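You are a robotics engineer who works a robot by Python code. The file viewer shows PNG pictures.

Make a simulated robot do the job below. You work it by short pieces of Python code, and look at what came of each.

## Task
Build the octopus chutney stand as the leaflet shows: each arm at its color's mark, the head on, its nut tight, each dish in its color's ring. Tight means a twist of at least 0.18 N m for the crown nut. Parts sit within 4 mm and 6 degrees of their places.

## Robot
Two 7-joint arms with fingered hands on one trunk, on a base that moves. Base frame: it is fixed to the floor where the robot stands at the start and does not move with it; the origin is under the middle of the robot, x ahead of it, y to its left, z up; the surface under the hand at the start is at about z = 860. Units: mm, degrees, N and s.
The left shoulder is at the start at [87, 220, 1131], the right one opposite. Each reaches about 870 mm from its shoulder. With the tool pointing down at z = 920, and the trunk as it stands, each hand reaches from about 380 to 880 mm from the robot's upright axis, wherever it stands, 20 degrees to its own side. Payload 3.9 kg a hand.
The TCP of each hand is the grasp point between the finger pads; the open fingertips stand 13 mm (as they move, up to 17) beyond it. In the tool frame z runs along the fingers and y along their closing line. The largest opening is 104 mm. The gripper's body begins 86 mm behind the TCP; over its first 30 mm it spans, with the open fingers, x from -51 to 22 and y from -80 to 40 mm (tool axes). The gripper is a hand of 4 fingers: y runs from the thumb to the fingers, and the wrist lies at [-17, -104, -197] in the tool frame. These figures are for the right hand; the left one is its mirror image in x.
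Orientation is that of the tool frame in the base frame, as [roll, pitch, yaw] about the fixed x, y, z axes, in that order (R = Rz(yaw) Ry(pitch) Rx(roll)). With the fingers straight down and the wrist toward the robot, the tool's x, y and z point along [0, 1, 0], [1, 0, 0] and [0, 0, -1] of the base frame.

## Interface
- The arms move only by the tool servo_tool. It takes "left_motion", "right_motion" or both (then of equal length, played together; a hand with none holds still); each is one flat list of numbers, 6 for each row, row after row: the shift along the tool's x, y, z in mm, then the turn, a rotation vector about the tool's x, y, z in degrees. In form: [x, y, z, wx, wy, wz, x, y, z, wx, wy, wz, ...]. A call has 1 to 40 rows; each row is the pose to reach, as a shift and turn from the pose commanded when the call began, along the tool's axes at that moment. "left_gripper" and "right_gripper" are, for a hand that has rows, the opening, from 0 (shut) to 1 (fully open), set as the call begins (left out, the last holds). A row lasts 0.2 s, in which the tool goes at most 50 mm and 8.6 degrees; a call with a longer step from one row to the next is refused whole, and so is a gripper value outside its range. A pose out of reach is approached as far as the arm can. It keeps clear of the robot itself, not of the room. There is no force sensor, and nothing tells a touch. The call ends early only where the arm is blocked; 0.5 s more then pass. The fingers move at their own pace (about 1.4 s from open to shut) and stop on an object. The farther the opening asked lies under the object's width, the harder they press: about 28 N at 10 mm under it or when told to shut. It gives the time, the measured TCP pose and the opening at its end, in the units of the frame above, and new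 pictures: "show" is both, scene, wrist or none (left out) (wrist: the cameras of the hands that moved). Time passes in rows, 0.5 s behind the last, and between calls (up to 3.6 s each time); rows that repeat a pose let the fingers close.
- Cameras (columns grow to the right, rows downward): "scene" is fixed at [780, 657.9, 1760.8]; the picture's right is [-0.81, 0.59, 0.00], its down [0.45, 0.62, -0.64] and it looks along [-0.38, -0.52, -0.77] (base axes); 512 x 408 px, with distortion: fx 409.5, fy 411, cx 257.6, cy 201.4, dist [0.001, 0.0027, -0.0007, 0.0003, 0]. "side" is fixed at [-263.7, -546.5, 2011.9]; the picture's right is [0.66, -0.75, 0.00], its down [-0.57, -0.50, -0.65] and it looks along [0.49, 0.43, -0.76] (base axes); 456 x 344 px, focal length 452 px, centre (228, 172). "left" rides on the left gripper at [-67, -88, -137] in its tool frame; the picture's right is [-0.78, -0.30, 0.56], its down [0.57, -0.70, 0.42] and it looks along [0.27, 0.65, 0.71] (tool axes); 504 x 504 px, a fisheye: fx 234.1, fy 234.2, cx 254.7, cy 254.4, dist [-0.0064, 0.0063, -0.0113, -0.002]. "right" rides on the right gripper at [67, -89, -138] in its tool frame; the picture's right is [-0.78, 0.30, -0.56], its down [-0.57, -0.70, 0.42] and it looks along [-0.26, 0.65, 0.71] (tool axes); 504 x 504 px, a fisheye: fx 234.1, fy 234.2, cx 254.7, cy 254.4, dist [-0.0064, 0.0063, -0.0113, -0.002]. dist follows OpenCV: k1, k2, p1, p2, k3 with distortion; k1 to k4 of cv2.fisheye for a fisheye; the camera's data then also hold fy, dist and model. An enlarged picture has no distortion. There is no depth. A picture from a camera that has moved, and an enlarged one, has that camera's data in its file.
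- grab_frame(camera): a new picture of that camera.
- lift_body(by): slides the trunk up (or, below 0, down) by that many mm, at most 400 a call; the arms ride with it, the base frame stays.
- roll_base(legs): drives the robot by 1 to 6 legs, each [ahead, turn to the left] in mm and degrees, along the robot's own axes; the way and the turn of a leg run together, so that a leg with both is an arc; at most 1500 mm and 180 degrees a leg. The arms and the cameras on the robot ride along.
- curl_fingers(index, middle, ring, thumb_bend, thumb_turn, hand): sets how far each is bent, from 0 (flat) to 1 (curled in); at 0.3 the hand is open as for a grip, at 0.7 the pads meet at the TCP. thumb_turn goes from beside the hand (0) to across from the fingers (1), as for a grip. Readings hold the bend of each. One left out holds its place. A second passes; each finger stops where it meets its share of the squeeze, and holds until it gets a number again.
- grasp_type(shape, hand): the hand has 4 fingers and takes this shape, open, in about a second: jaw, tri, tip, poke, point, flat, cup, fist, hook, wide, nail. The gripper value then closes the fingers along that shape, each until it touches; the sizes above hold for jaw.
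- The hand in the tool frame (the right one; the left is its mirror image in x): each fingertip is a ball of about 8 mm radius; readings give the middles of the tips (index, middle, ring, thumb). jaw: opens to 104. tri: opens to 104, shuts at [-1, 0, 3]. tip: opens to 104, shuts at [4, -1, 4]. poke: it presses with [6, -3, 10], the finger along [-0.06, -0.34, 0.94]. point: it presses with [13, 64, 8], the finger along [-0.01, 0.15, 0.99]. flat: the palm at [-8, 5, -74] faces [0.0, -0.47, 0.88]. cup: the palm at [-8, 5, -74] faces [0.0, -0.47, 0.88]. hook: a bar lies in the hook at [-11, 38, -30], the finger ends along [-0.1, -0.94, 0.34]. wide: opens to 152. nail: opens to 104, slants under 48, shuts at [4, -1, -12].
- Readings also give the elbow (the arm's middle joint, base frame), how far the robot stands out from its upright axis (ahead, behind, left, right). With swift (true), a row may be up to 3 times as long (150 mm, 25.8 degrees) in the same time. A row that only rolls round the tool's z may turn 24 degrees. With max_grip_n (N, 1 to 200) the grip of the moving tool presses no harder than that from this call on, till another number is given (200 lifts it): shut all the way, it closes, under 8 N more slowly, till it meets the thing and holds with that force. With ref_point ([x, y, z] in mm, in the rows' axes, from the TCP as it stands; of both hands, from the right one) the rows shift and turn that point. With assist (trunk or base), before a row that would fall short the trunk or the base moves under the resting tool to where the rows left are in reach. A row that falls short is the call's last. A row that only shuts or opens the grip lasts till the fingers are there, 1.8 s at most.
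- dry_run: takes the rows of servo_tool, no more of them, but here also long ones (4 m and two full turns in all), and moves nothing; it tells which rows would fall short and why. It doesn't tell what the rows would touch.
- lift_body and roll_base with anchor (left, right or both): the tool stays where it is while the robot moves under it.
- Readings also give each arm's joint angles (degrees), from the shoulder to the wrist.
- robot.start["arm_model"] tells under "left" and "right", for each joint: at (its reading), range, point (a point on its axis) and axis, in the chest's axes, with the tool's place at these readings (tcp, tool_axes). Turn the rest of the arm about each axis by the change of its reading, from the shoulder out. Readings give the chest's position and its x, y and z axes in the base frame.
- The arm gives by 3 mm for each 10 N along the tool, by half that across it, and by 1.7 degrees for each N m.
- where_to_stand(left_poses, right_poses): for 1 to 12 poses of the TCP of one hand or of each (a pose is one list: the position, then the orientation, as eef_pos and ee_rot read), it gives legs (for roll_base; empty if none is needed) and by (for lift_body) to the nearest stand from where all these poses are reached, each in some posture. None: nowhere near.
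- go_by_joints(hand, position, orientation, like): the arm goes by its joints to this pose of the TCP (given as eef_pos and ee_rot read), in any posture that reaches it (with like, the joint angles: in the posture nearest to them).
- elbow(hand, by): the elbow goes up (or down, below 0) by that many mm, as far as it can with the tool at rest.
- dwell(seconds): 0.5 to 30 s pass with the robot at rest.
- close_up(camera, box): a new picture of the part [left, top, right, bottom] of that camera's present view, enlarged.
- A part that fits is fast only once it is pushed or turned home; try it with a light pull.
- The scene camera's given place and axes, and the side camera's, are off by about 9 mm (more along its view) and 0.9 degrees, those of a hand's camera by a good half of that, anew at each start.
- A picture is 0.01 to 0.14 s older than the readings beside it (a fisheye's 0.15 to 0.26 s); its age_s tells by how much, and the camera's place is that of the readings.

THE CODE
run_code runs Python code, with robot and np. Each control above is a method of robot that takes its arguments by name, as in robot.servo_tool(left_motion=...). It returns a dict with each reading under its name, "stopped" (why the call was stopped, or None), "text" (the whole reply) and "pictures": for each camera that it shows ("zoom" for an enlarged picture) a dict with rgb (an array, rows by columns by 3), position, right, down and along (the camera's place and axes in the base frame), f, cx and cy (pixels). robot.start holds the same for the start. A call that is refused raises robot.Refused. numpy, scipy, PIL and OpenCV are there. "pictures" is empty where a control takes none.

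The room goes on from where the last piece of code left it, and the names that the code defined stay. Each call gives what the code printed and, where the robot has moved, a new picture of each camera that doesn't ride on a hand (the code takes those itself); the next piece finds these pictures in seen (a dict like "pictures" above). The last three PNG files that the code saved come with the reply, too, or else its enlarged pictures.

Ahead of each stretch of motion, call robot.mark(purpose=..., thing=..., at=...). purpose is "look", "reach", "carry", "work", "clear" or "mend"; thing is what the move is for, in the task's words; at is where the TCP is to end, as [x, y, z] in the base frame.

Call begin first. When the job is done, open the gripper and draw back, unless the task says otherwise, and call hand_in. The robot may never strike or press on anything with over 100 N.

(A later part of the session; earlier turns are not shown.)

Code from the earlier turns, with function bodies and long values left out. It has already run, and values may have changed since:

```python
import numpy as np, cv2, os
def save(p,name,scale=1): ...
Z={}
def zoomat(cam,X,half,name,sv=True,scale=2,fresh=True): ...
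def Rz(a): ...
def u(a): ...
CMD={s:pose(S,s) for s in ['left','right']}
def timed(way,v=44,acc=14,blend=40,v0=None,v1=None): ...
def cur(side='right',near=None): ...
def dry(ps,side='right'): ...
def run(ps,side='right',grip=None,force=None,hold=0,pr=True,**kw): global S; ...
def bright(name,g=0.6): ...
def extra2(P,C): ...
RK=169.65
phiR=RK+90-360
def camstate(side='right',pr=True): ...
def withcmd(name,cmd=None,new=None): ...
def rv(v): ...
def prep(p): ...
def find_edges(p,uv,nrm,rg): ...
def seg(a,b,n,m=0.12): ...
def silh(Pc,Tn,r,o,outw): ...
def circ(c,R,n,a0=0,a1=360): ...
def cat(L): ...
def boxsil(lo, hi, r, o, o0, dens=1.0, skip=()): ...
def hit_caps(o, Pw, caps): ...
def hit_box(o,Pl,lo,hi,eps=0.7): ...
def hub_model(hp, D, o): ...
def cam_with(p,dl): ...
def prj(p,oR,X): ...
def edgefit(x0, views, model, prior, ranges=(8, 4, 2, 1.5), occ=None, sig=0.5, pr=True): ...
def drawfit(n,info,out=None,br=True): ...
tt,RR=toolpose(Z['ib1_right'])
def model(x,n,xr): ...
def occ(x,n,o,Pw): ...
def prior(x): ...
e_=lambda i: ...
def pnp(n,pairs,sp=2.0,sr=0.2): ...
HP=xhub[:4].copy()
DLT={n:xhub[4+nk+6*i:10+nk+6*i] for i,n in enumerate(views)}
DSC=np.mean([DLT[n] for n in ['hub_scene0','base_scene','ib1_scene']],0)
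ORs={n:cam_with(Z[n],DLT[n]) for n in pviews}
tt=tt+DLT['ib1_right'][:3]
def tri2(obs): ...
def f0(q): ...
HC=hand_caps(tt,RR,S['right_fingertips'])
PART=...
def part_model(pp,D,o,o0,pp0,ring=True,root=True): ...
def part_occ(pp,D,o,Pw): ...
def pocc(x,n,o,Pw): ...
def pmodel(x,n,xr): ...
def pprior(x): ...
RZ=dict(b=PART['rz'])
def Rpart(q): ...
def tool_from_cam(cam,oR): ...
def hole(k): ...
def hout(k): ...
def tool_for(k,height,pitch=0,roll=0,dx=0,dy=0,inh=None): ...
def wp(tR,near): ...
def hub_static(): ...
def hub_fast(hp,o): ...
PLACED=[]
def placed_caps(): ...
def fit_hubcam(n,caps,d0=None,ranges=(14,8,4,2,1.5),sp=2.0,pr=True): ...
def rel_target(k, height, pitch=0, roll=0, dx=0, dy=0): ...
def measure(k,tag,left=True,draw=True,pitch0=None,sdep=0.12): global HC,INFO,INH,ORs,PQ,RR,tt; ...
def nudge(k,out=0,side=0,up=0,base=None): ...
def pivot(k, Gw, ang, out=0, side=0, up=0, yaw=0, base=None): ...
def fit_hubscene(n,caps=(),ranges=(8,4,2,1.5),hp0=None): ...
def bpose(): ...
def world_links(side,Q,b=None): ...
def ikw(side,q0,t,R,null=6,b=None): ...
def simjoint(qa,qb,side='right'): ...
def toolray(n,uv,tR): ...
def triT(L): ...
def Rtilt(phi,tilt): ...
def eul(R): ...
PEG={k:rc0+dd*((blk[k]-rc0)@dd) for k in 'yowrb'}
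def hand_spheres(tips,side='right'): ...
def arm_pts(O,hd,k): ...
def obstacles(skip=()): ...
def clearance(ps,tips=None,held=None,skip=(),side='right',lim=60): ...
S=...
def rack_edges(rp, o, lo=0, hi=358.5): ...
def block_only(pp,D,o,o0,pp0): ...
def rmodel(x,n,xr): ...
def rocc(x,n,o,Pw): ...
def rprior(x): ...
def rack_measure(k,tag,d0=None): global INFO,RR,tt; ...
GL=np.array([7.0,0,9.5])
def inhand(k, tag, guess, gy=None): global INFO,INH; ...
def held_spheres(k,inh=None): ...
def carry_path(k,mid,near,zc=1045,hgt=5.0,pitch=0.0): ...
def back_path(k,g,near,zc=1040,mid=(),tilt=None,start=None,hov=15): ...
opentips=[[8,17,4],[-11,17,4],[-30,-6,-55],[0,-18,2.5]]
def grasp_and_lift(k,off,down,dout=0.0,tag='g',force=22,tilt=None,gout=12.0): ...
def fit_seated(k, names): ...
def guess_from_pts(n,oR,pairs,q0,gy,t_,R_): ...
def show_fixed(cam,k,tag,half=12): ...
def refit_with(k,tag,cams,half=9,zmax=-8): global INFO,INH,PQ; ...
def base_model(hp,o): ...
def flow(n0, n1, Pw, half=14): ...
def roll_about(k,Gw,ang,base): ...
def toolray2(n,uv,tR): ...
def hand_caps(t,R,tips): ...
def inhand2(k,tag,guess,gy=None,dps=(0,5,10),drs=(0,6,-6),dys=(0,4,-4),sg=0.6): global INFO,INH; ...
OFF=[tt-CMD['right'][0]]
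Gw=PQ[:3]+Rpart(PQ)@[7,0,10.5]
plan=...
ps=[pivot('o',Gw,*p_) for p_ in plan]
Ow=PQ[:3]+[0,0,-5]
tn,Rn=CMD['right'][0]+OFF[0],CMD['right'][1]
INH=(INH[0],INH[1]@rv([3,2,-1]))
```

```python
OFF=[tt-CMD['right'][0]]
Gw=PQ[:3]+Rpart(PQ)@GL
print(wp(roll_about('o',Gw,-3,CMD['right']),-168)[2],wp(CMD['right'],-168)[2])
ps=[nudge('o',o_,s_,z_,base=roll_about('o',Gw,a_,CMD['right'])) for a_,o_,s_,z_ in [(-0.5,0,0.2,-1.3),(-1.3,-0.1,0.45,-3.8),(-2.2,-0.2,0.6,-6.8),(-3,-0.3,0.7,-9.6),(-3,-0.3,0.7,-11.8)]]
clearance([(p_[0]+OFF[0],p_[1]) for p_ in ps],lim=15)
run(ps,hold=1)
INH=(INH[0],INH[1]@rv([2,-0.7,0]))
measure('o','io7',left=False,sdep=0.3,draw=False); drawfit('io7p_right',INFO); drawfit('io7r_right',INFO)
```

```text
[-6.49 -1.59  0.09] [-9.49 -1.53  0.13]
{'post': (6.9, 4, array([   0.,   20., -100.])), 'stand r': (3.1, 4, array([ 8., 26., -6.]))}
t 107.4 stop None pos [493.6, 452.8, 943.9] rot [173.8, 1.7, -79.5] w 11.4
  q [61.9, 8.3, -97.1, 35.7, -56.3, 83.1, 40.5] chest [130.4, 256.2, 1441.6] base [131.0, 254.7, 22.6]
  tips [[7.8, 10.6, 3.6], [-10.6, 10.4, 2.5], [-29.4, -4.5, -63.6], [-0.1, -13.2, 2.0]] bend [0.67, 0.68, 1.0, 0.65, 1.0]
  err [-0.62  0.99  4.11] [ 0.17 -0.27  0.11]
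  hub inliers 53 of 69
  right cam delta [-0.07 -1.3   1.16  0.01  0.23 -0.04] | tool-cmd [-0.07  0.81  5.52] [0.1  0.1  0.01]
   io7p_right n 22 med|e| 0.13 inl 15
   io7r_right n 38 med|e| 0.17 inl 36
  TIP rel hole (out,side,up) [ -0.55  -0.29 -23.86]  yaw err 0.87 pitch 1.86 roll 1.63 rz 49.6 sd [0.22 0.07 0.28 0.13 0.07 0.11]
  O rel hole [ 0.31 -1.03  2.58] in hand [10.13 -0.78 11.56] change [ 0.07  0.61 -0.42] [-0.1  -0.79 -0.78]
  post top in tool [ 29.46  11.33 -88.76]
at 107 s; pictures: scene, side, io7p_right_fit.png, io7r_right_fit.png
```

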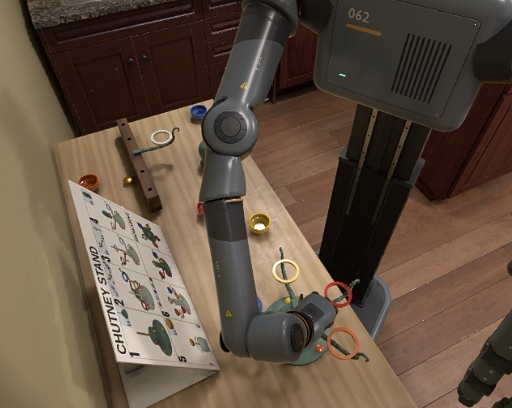

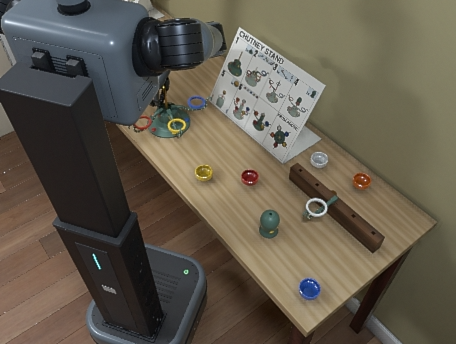

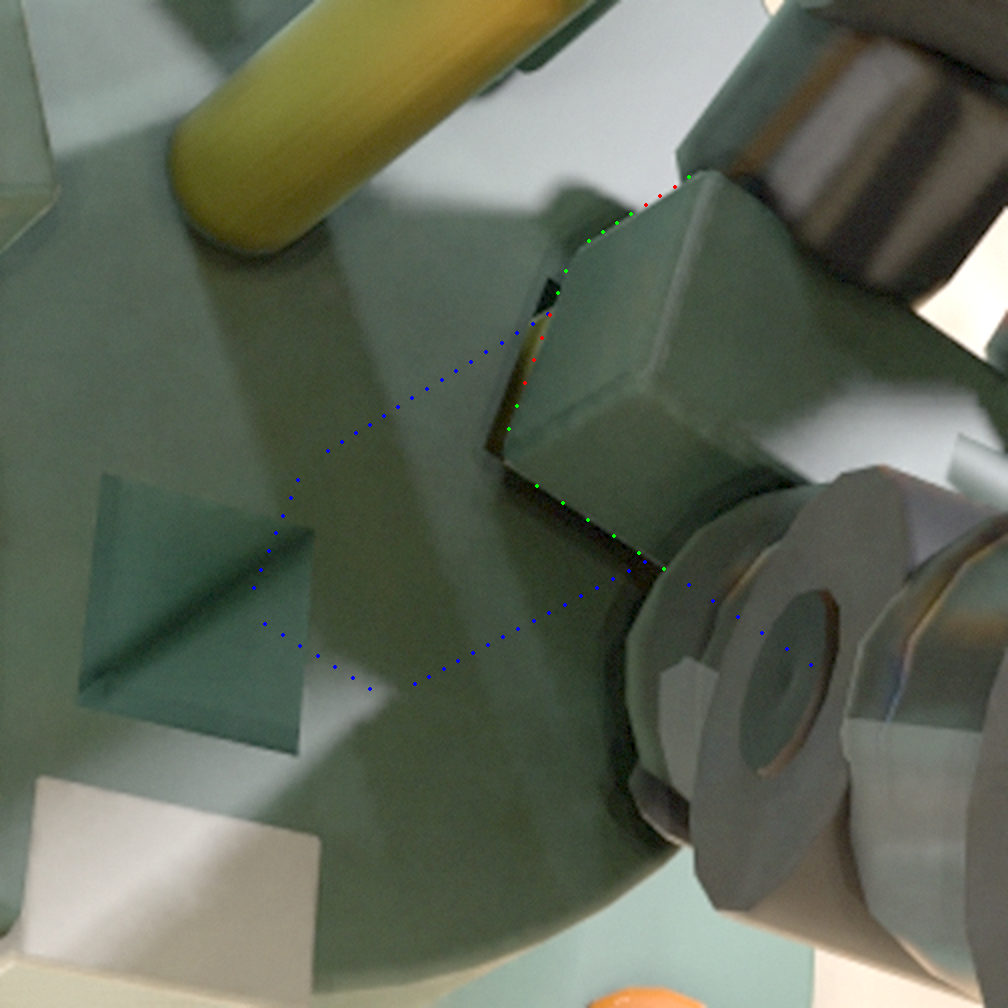

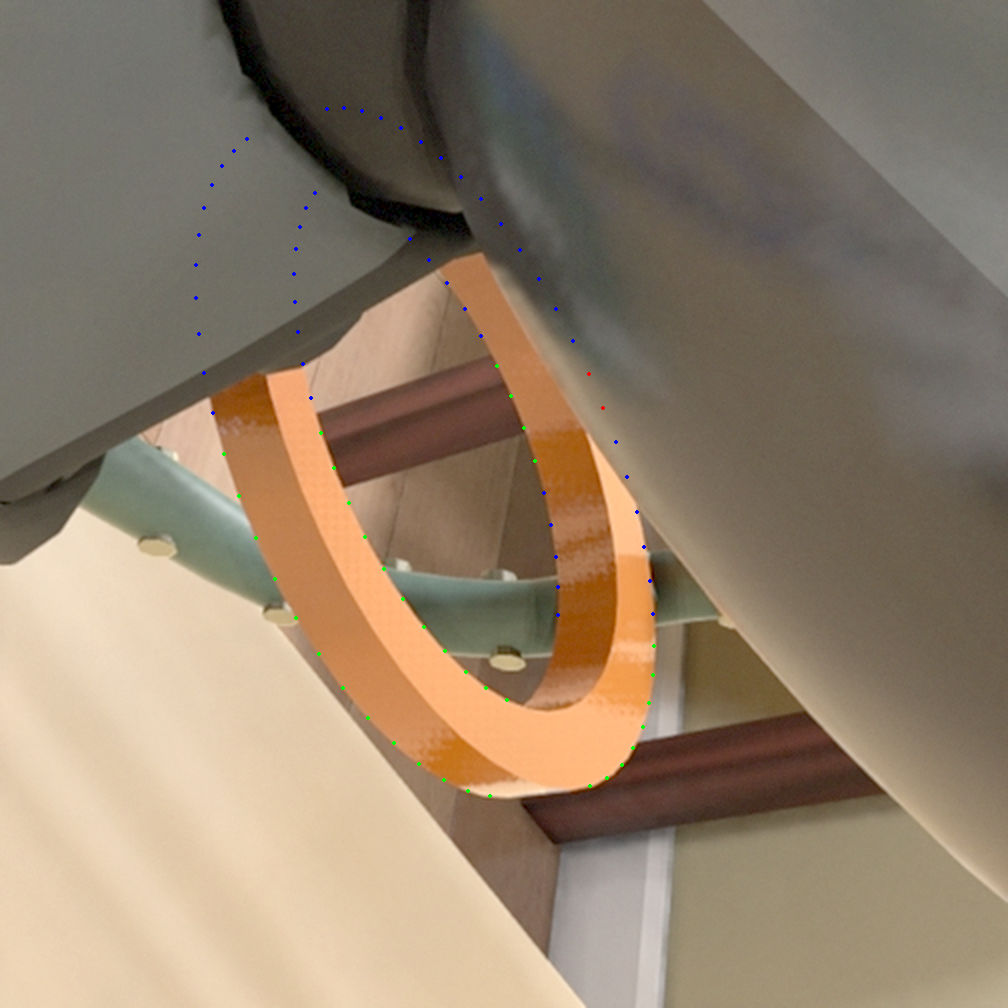

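```python
tp=np.array(S['right_fingertips'])@RR.T+tt-HP[:3]; print(tp, np.hypot(tp[:,0],tp[:,1]))
zoomat('side',HP[:3]+[0,20,35],20,'io7_side',sv=False); save(Z[bright('io7_side')],'io7_side.png',2)
zoomat('right',hole('o')+[0,0,25],80,'io7w_right',sv=False); save(Z[bright('io7w_right')],'io7w_right.png',2)
zoomat('left',hole('o')+[0,0,25],25,'io7_left',sv=False); save(Z[bright('io7_left')],'io7_left.png',2)
```

```text
[[-14.09  22.2   11.85]
 [-17.08  40.32  13.47]
 [  1.88  60.97  77.96]
 [  7.92  34.3   10.95]] [26.3  43.79 61.   35.2 ]
at 107 s; pictures: io7_side.png, io7w_right.png, io7_left.png
```

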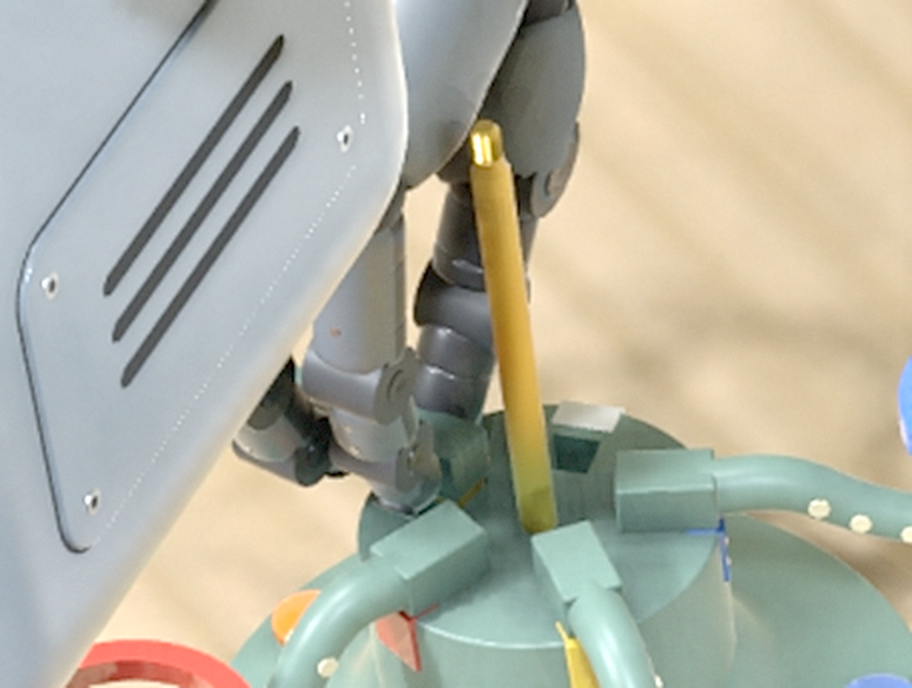

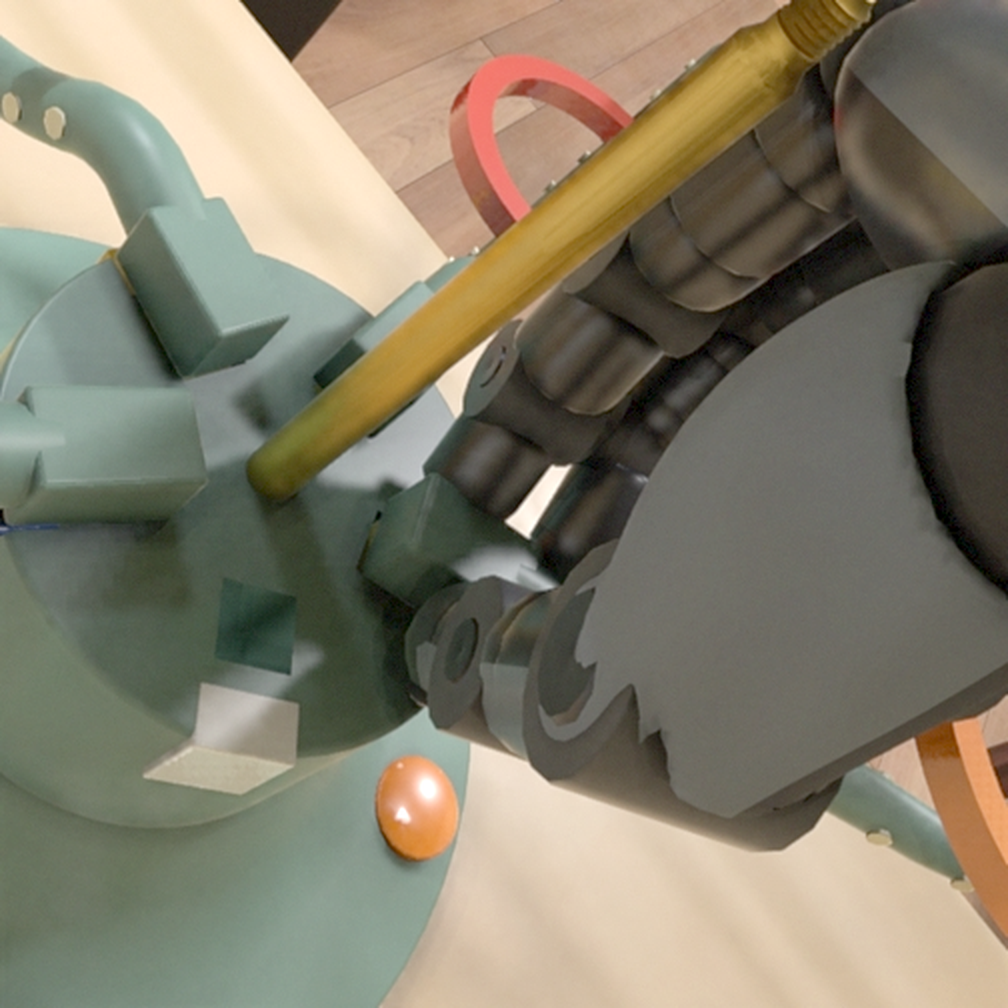

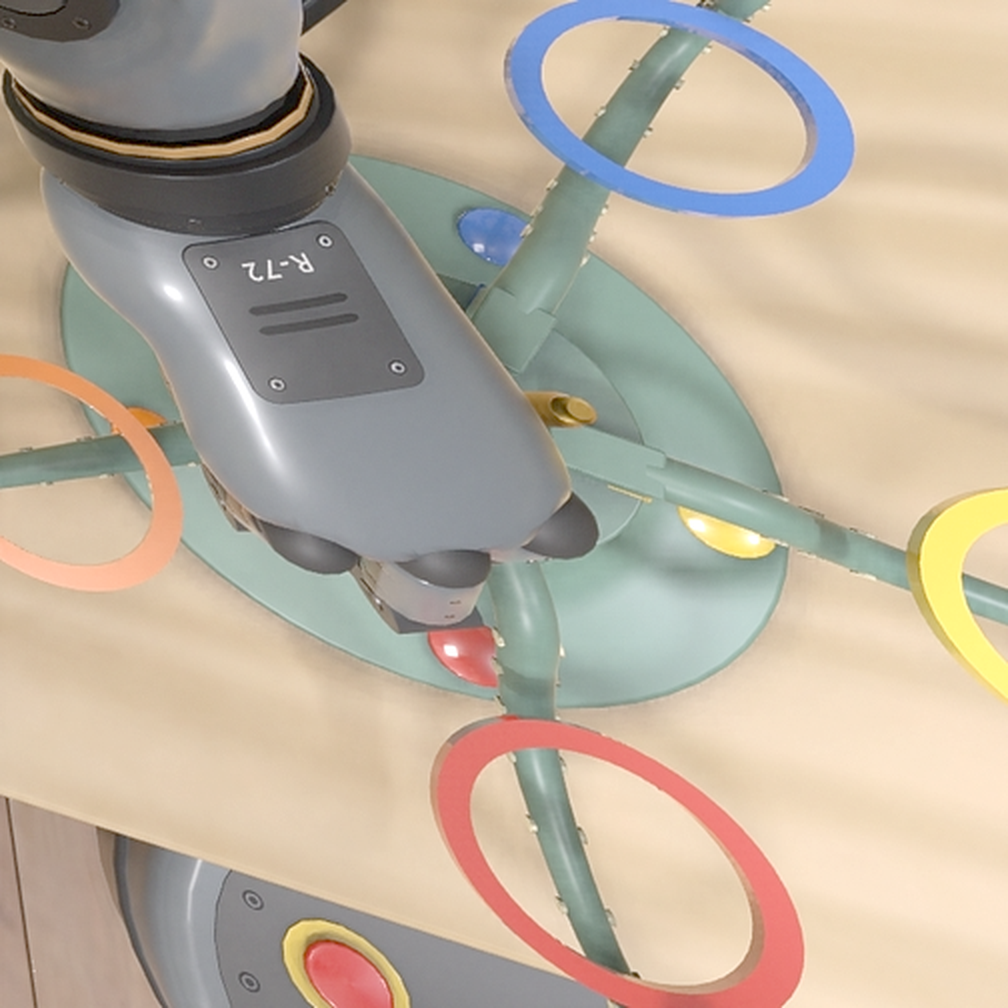

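```python
robot.mark(purpose='clear',thing='orange arm',at=[float(v) for v in tt+[0,0,3]])
run([nudge('o',0,0,2.5),nudge('o',0,0,5.5),nudge('o',0,0,6.5)],grip=0.19,force=200,hold=2)
OFF=[np.array([-0.5,0.5,1.5])]
tn,Rn=CMD['right'][0]+OFF[0],CMD['right'][1]
INH=(Rn.T@(hole('o')+[0,0,1.2]-tn),Rn.T@Rpart(np.r_[0,0,0,hout('o')+0.5,2,0.5]))
measure('o','io8',left=False,sdep=1.0,draw=False); drawfit('io8p_right',INFO); drawfit('io8r_right',INFO)
zoomat('side',HP[:3]+[0,20,15],12,'io8_side',sv=False); save(Z[bright('io8_side')],'io8_side.png',2)
```

```text
t 108.9 stop None pos [494.6, 453.2, 945.8] rot [173.5, 1.6, -79.6] w 19.0
  q [62.1, 9.0, -97.0, 36.9, -56.4, 83.1, 41.0] chest [130.4, 256.6, 1440.0] base [131.0, 254.7, 22.6]
  tips [[7.3, 18.2, 3.2], [-10.8, 17.6, 4.3], [-29.4, -7.7, -56.5], [0.1, -18.2, 3.4]] bend [0.63, 0.63, 0.97, 0.63, 1.0]
  err [ 0.38  1.39 -0.49] [0.02 0.01 0.02]
  hub inliers 51 of 66
  right cam delta [-1.99 -1.69  2.25  0.08 -0.07 -0.16] | tool-cmd [ 0.   -0.07  1.21] [ 0.03 -0.16 -0.11]
   io8p_right n 22 med|e| 0.45 inl 19
   io8r_right n 41 med|e| 0.11 inl 40
  TIP rel hole (out,side,up) [ -0.82  -1.43 -25.15]  yaw err -0.10 pitch 2.04 roll -0.76 rz 50.5 sd [0.28 0.09 0.36 0.15 0.08 0.1 ]
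  O rel hole [ 0.13 -1.08  1.3 ] in hand [ 9.51 -1.28 15.03] change [-0.81 -0.62 -0.44] [-1.08  0.04 -0.51]
  post top in tool [ 28.83  10.55 -86.56]
at 109 s; pictures: scene, side, io8p_right_fit.png, io8r_right_fit.png, io8_side.png
```

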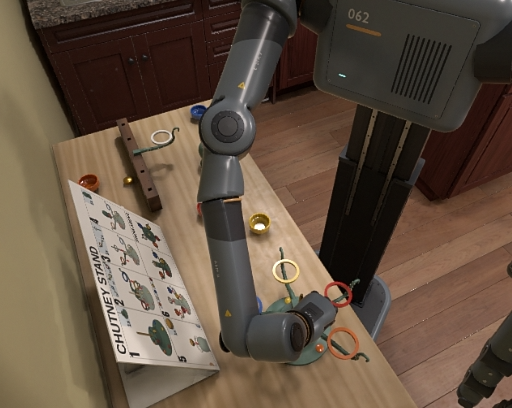

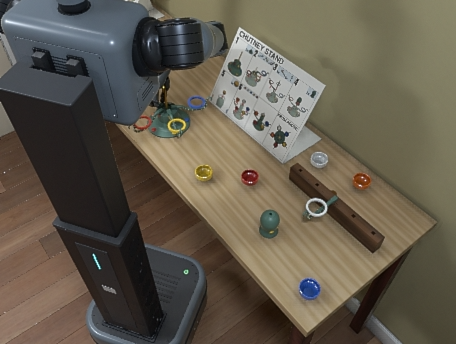

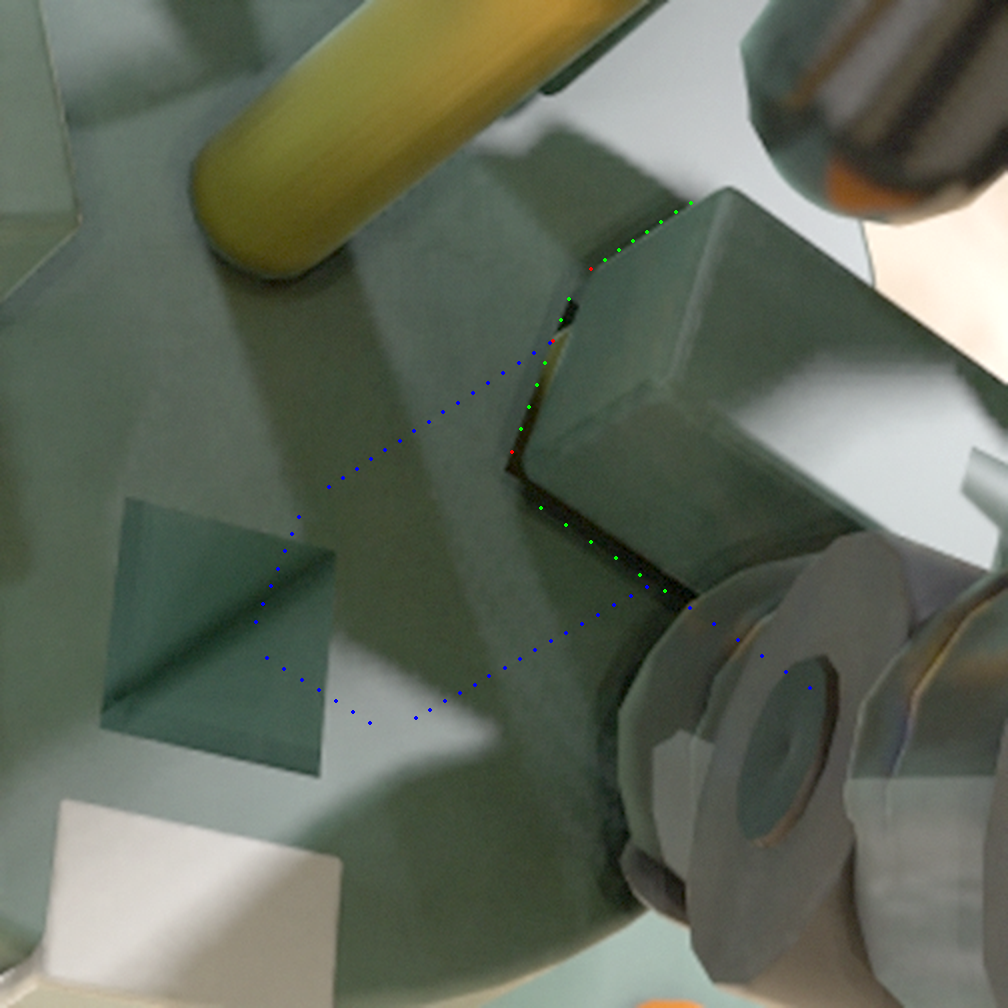

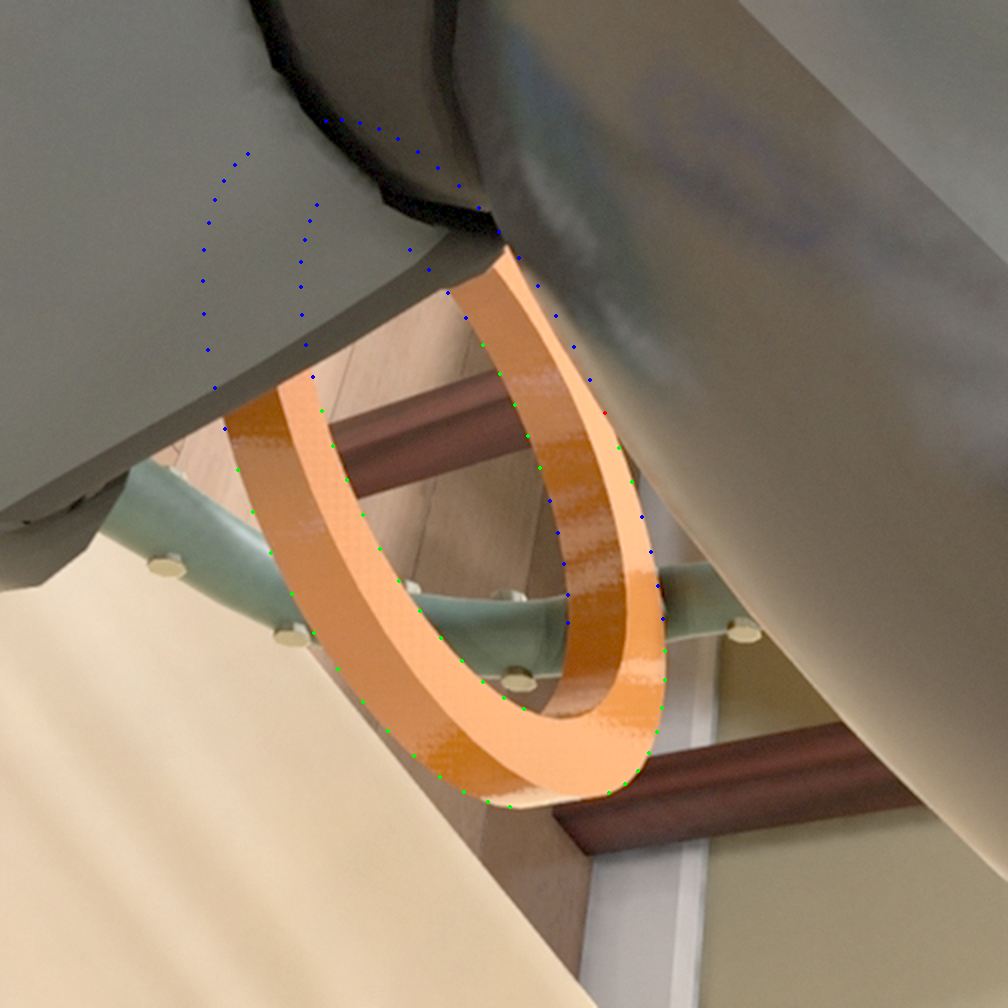

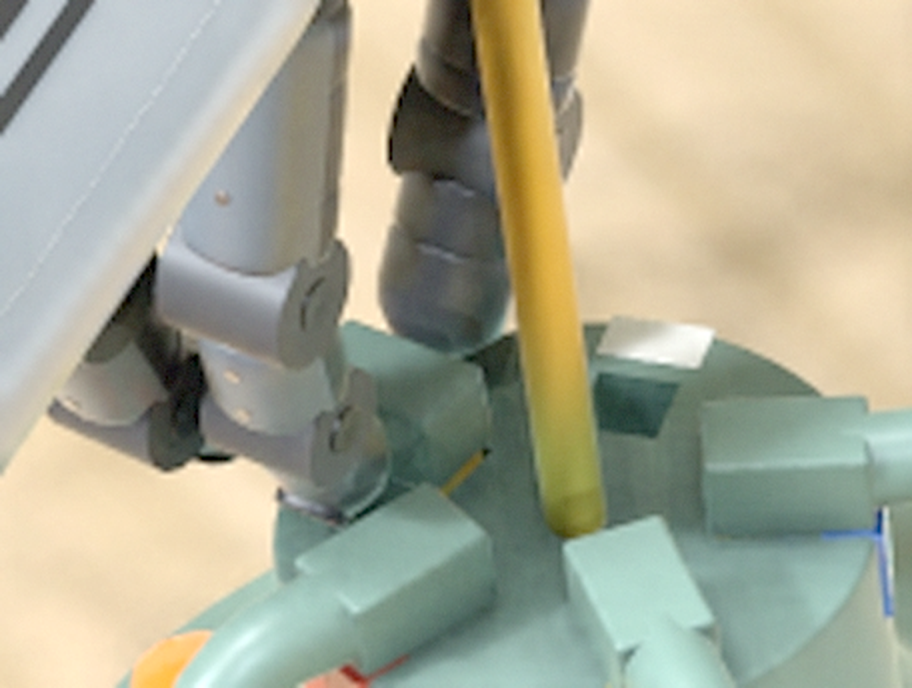

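```python
zoomat('scene',hole('o')+84*u(hout('o'))+[0,0,45],34,'io8r_scene',sv=False)
zoomat('left',hole('o')+84*u(hout('o'))+[0,0,45],16,'io8r_left',sv=False)
n='io8p_right'; oR=ORs[n]
def seatfit(k,views,ringviews=(),sxy=0.25):
    q0=np.r_[hole(k)+[0,0,1.2]+0.3*u(hout(k)),hout(k),2.0,0]
    def model(x,n,xr):
        oR=ORs[n]
        if n in ringviews: return (oR,)+part_model(x,dict(PART,rz=RZ[k]),oR[0],oR[0],xr,root=False)
        return (oR,)+block_only(x,PART,oR[0],oR[0],xr)
    def occ(x,n,o,Pw):
        m=part_occ(x,PART,o,Pw)|hit_caps(o,Pw,[(HP[:3],HP[:3]+[0,0,102],4.5)])
        if n.endswith('r_right'): return m|hit_caps(RR.T@(o-tt),(Pw-tt)@RR,[([0,-18,2],[-2,-36,-35],10),([-2,-36,-35],[-5,-25,-90],14)])
        return m|hit_caps(o,Pw,[(a,b,r-1.0) for a,b,r in HC])
    x,sd,info=edgefit(q0,list(views)+list(ringviews),model,lambda x:np.r_[(x[:2]-q0[:2])/sxy,(x[2]-q0[2])/3,(x[3:]-q0[3:])/3],(10,6,4,2,1.5),occ)
    print(k,'O rel hole',Rz(-hout(k))@(x[:3]-hole(k)),'yaw err %.2f pitch %.2f roll %.2f'%(x[3]-hout(k),x[4],x[5]),'sd',sd[:3]); return x,info
ORs['io8r_scene']=cam_with(Z['io8r_scene'],DSC); ORs['io8_side']=cam_with(Z['io8_side'],DLT['hub_side0'])
x,info=seatfit('o',['io8p_right','io8_side'],['io8r_right','io8r_scene'])
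for n in ('io8p_right','io8_side','io8r_scene'): drawfit(n,info)
```

```text
   io8p_right n 19 med|e| 0.17 inl 18
   io8_side n 17 med|e| 0.44 inl 11
   io8r_right n 27 med|e| 0.69 inl 14
   io8r_scene n 85 med|e| 0.07 inl 84
o O rel hole [0.9  0.23 0.84] yaw err -0.25 pitch 1.76 roll -0.45 sd [0.03 0.02 0.04]
at 109 s; pictures: io8p_right_fit.png, io8_side_fit.png, io8r_scene_fit.png
```

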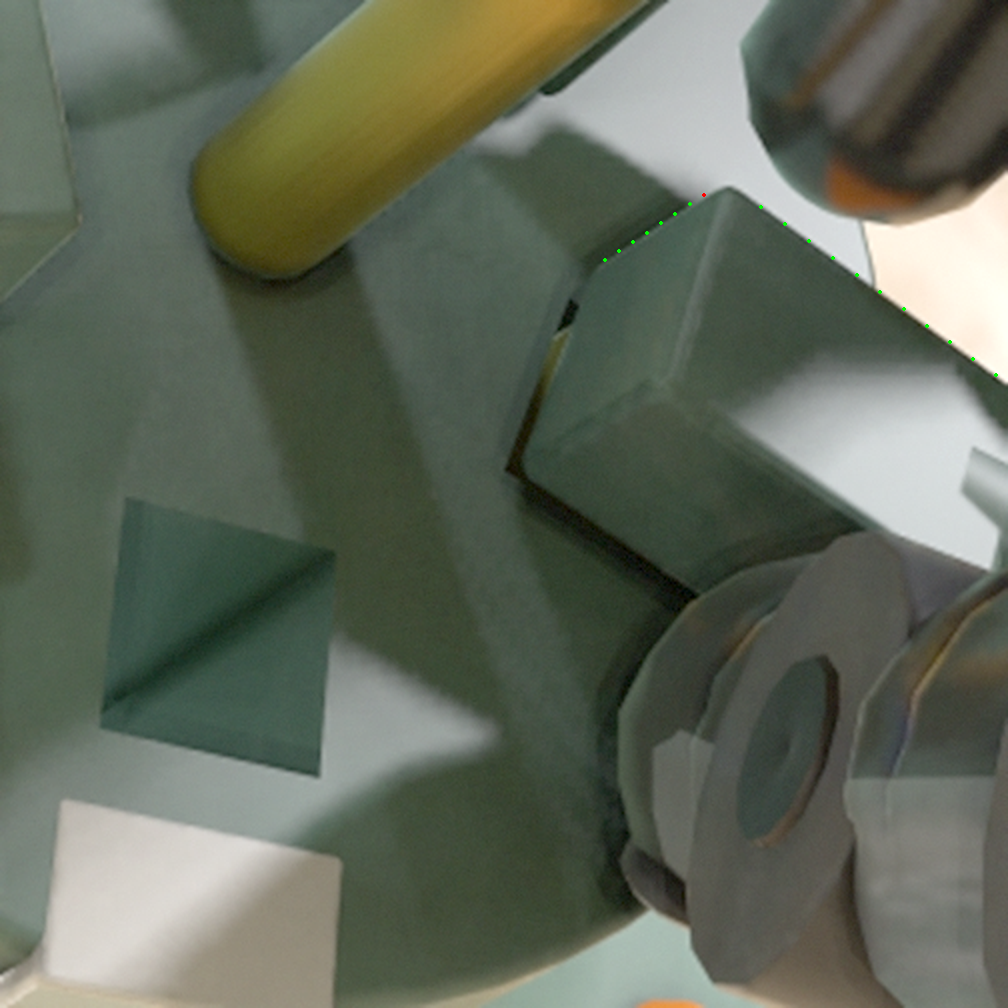

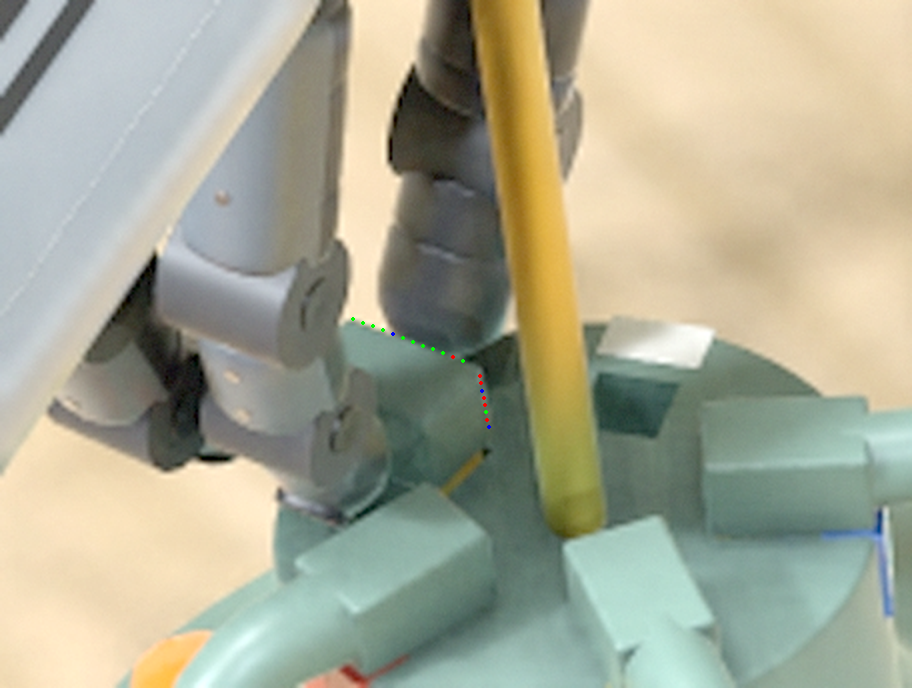

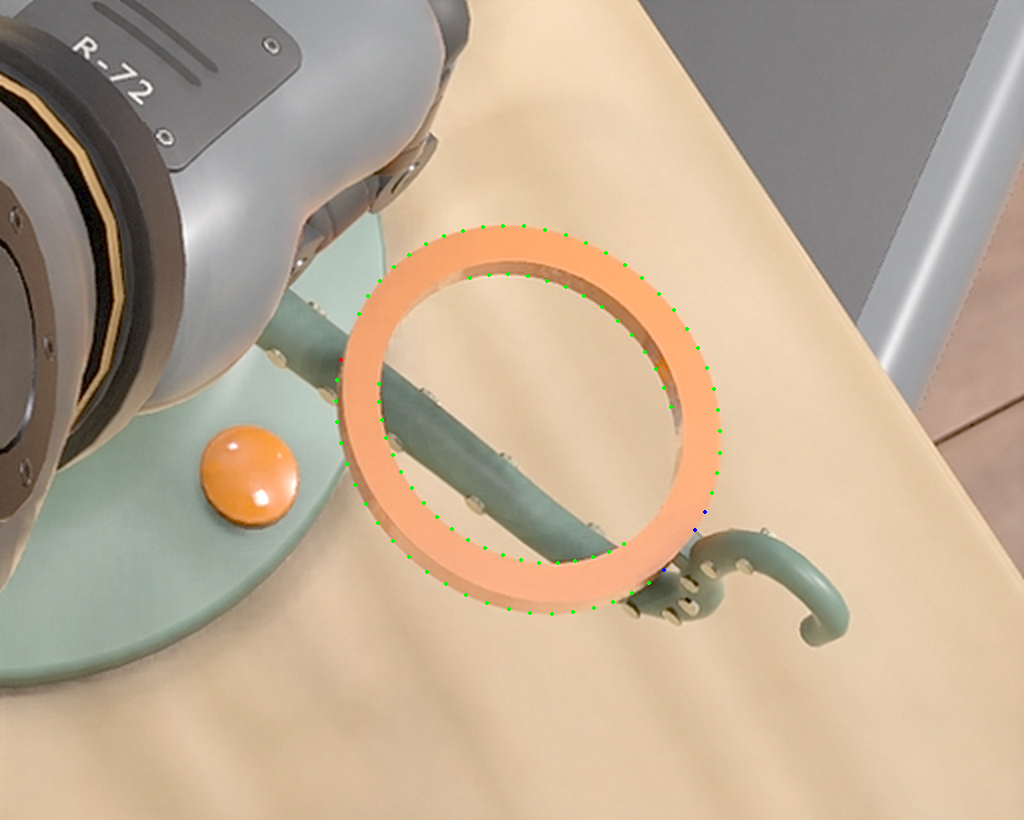

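```python
PLACED.append('o')
TILT=np.array([0.5,6.5,0]); OFFR=np.array([-0.8,-0.3,0.8]); GOUT=12.0
g=PEG['w']+GOUT*u(RK)+[0,0,12.3]
shut=[[7.6,12,3.3],[-11.2,11.5,1.5],[-30.3,-7.3,-59.1],[-0.4,-12.5,2.6]]
for go_,tl in [(11,5),(12,5),(12,6.5),(13,6.5)]:
    Rg=Rtilt(phiR,[0.5,tl,0]); tg=PEG['w']+go_*u(RK)+[0,0,12.3]
    Hs=hand_spheres(shut); Pw=Hs[:,:3]@Rg.T+tg; sel=Hs[:,0]<-25
    A=arm_pts(PEG['w'],RK,'w'); A=np.array(A)
    print(go_,tl,(np.linalg.norm(Pw[sel][:,None]-A[None,:,:3],axis=2)-Hs[sel,3:4]-A[None,:,3]).min())
Rg=Rtilt(phiR,[0.5,5,0]); tg=PEG['o']+11*u(RK)+[0,0,12.3]; Pw=Hs[:,:3]@Rg.T+tg; A=np.array(arm_pts(PEG['o'],RK,'o')); print('orange was',(np.linalg.norm(Pw[sel][:,None]-A[None,:,:3],axis=2)-Hs[sel,3:4]-A[None,:,3]).min())
ps=back_path('o',g,-168,zc=1068,mid=[(478,380,-152)],hov=19)
clearance(ps,tips=opentips); clearance(ps[3:-3],tips=opentips); print(len(ps))
tw=hole('w')+12*u(hout('w'))+[0,0,12]; phw=hout('w')-270
r=dry(ps+timed([(g,phiR,TILT),(np.r_[g[:2],1060],phiR,TILT),(np.r_[500,330,1085],-200),(np.r_[tw[:2]+[12,7],1075],phw),(tw+[0,0,30],phw,[-9,-11,0]),(tw,phw,[-6,0,0])],blend=20))
```

```text
11 5 1.5062776341721493
12 5 0.7746688681445439
12 6.5 -0.15987038449405855
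13 6.5 -0.8484475621188308
orange was -2.2155311910130804
{'post': (13.8, 0, array([   0.,   20., -100.])), 'stand b': (33.3, 0, array([  0., -18.,   2.])), 'stand y': (28.3, 0, array([ 8., 17.,  4.])), 'stand r': (9.1, 0, array([ 8., 17.,  4.])), 'stand o': (6.1, 0, array([-11.,  17.,   4.])), 'rack w': (8.5, 24, array([-11.,  17.,   4.]))}
{'post': (23.3, 0, array([ 8., 17.,  4.])), 'rack w': (43.3, 18, array([-11.,  17.,   4.]))}
25
40 every row is in reach
right fingertips at the last pose, as now bent (base frame): [[512.0, 450.0, 941.0], [529.0, 458.0, 941.0], [561.0, 442.0, 998.0], [537.0, 423.0, 938.0]]
at 109 s; pictures: scene, side
```

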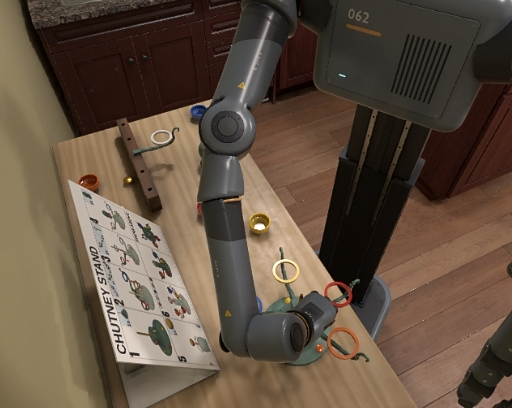

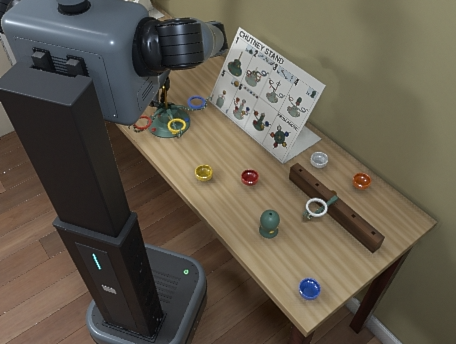

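```python
TILT=np.array([0.5,5.5,0])
ps=back_path('o',g,-168,zc=1068,mid=[(478,380,-152)],hov=19)
robot.mark(purpose='clear',thing='orange arm',at=[float(v) for v in np.r_[CMD['right'][0][:2],1068]])
ps1,ps2=ps[:5],ps[5:]
robot.mark(purpose='reach',thing='white arm',at=[float(v) for v in g])
run(ps,hold=2)
off=rack_measure('w','gw1')
zoomat('scene',HP[:3]+[0,0,10],42,'hub_w_scene',sv=False)
hp,info=fit_hubscene('hub_w_scene'); print(hp,HP); drawfit('hub_w_scene',info)
zoomat('scene',hole('o')+45*u(hout('o'))+[0,0,25],48,'seat_o_scene',sv=False)
x,inf=fit_seated('o',['seat_o_scene'])
```

```text
t 114.6 stop None pos [548.8, -249.3, 949.4] rot [-179.4, -5.5, -10.6] w 20.3
  q [54.6, 97.4, -123.9, 92.4, -120.9, 44.3, -20.6] chest [130.4, 256.2, 1437.7] base [131.0, 254.7, 22.6]
  tips [[7.3, 18.2, 3.2], [-10.8, 17.6, 4.3], [-29.8, -6.8, -54.2], [-0.4, -19.0, 3.2]] bend [0.63, 0.63, 0.95, 0.63, 1.0]
  err [-1.37 -1.77 -1.4 ] [ 0.1  -0.02 -0.22]
   gw1_right n 88 med|e| 0.16 inl 81
   gw1r_right n 31 med|e| 0.15 inl 30
  delta [ 1.82  0.9  -0.1  -0.19  0.25 -0.1 ] sd [0.18 0.27 0.2 ] | tool-cmd [ 0.37 -0.25 -2.67] [ 0.1   0.28 -0.3 ]
  tips rel peg (out,side,up) [[3.4, 18.0, 25.1], [21.3, 17.2, 22.4], [10.9, -19.3, 24.8]]
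   hub_w_scene n 78 med|e| 0.12 inl 66
[498.91 420.76 930.86 -42.25] [498.87 420.84 930.86 -42.35]
o O rel hole [ 0.62  0.48 -0.1 ] yaw err -0.01 pitch 1.91 roll -0.23 sd z 0.65 [np.int64(102)]
at 115 s; pictures: scene, side, gw1_right_fit.png, gw1r_right_fit.png, hub_w_scene_fit.png
```

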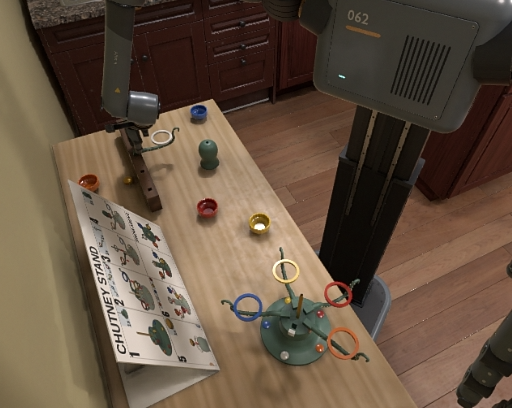

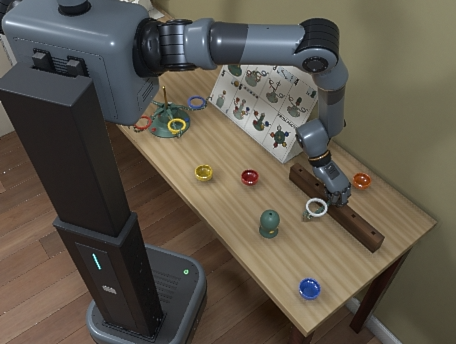

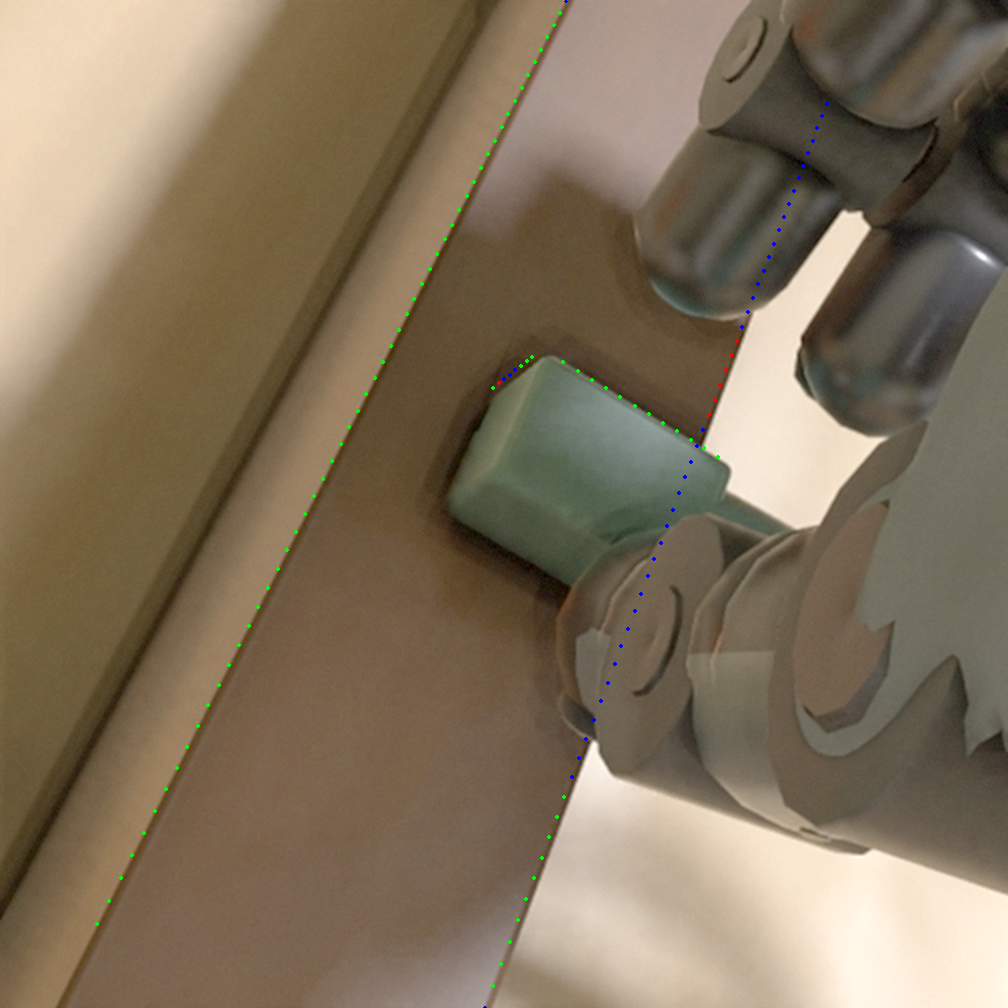

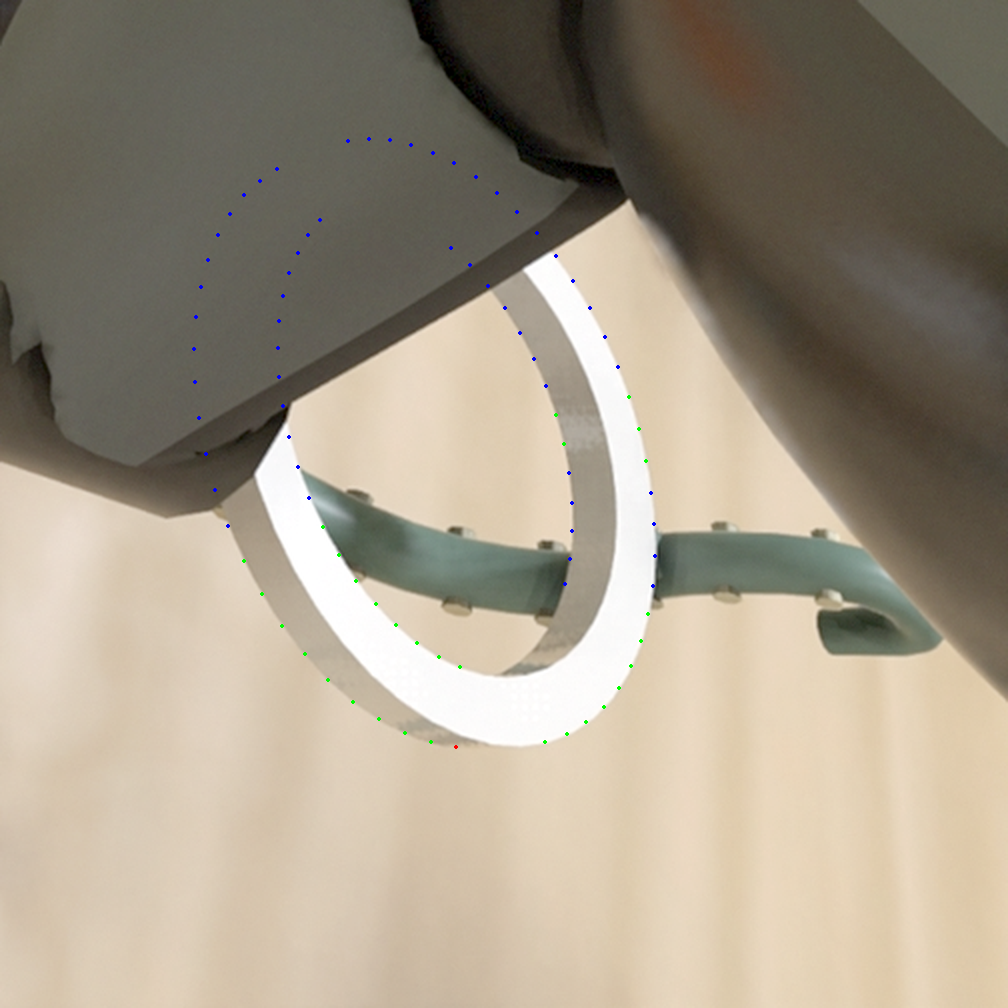

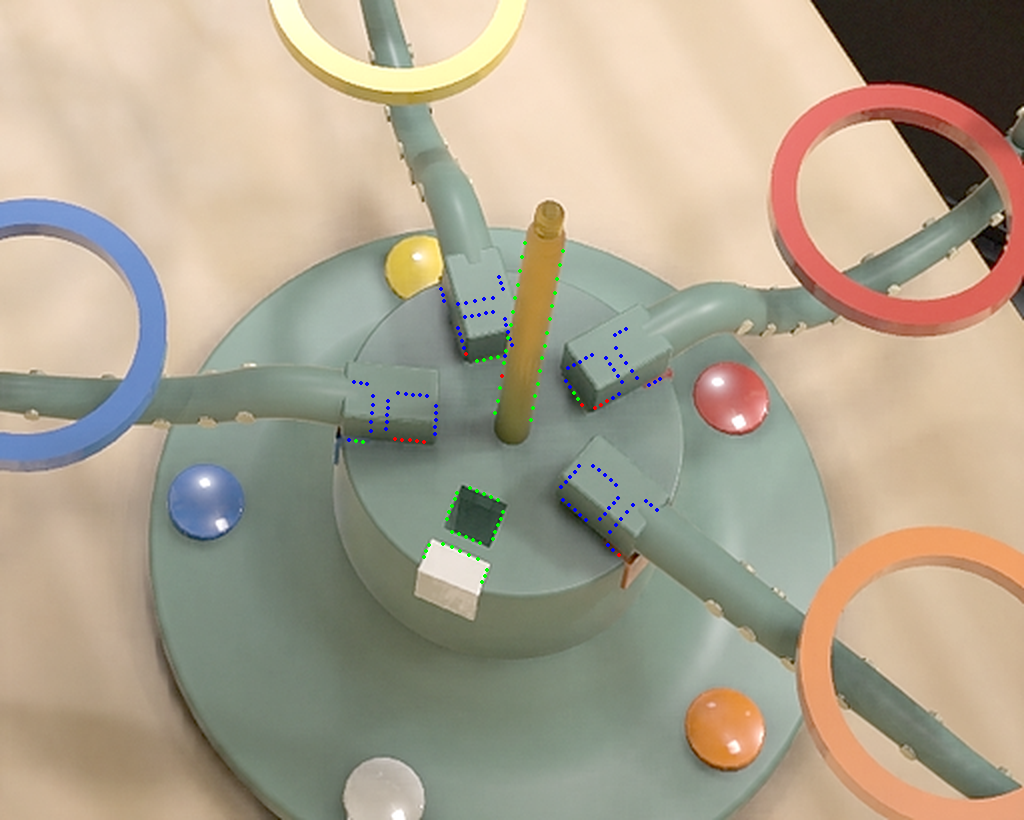

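```python
offb=np.array([0.0,-0.2,0])
c0=cur(near=phiR); gc=np.r_[(g-offb)[:2],c0[0][2]-16.6]
robot.mark(purpose='reach',thing='white arm',at=[float(v) for v in g])
run(timed([c0,(gc+[0,0,7],phiR,TILT),(gc,phiR,TILT)],v=8,acc=5,blend=3))
off=rack_measure('w','gw1b')
```

```text
t 115.9 stop None pos [549.2, -248.1, 933.8] rot [-179.4, -5.5, -10.6] w 20.3
  q [52.8, 94.3, -123.8, 90.2, -120.9, 43.2, -18.6] chest [130.5, 256.2, 1437.7] base [131.0, 254.7, 22.7]
  tips [[7.3, 18.2, 3.2], [-10.8, 17.6, 4.3], [-29.8, -6.8, -54.2], [-0.4, -19.0, 3.2]] bend [0.63, 0.63, 0.95, 0.63, 1.0]
  err [-0.17 -0.47 -0.4 ] [ 0.1  -0.02 -0.22]
   gw1b_right n 73 med|e| 0.14 inl 70
   gw1br_right n 33 med|e| 0.13 inl 32
  delta [ 1.11  1.23  0.56 -0.14  0.25 -0.08] sd [0.15 0.23 0.18] | tool-cmd [-0.48  0.41 -0.31] [ 0.05  0.31 -0.26]
  tips rel peg (out,side,up) [[5.1, 17.7, 10.9], [23.0, 17.0, 8.2], [12.6, -19.5, 10.5]]
at 116 s; pictures: scene, side, gw1b_right_fit.png, gw1br_right_fit.png
```

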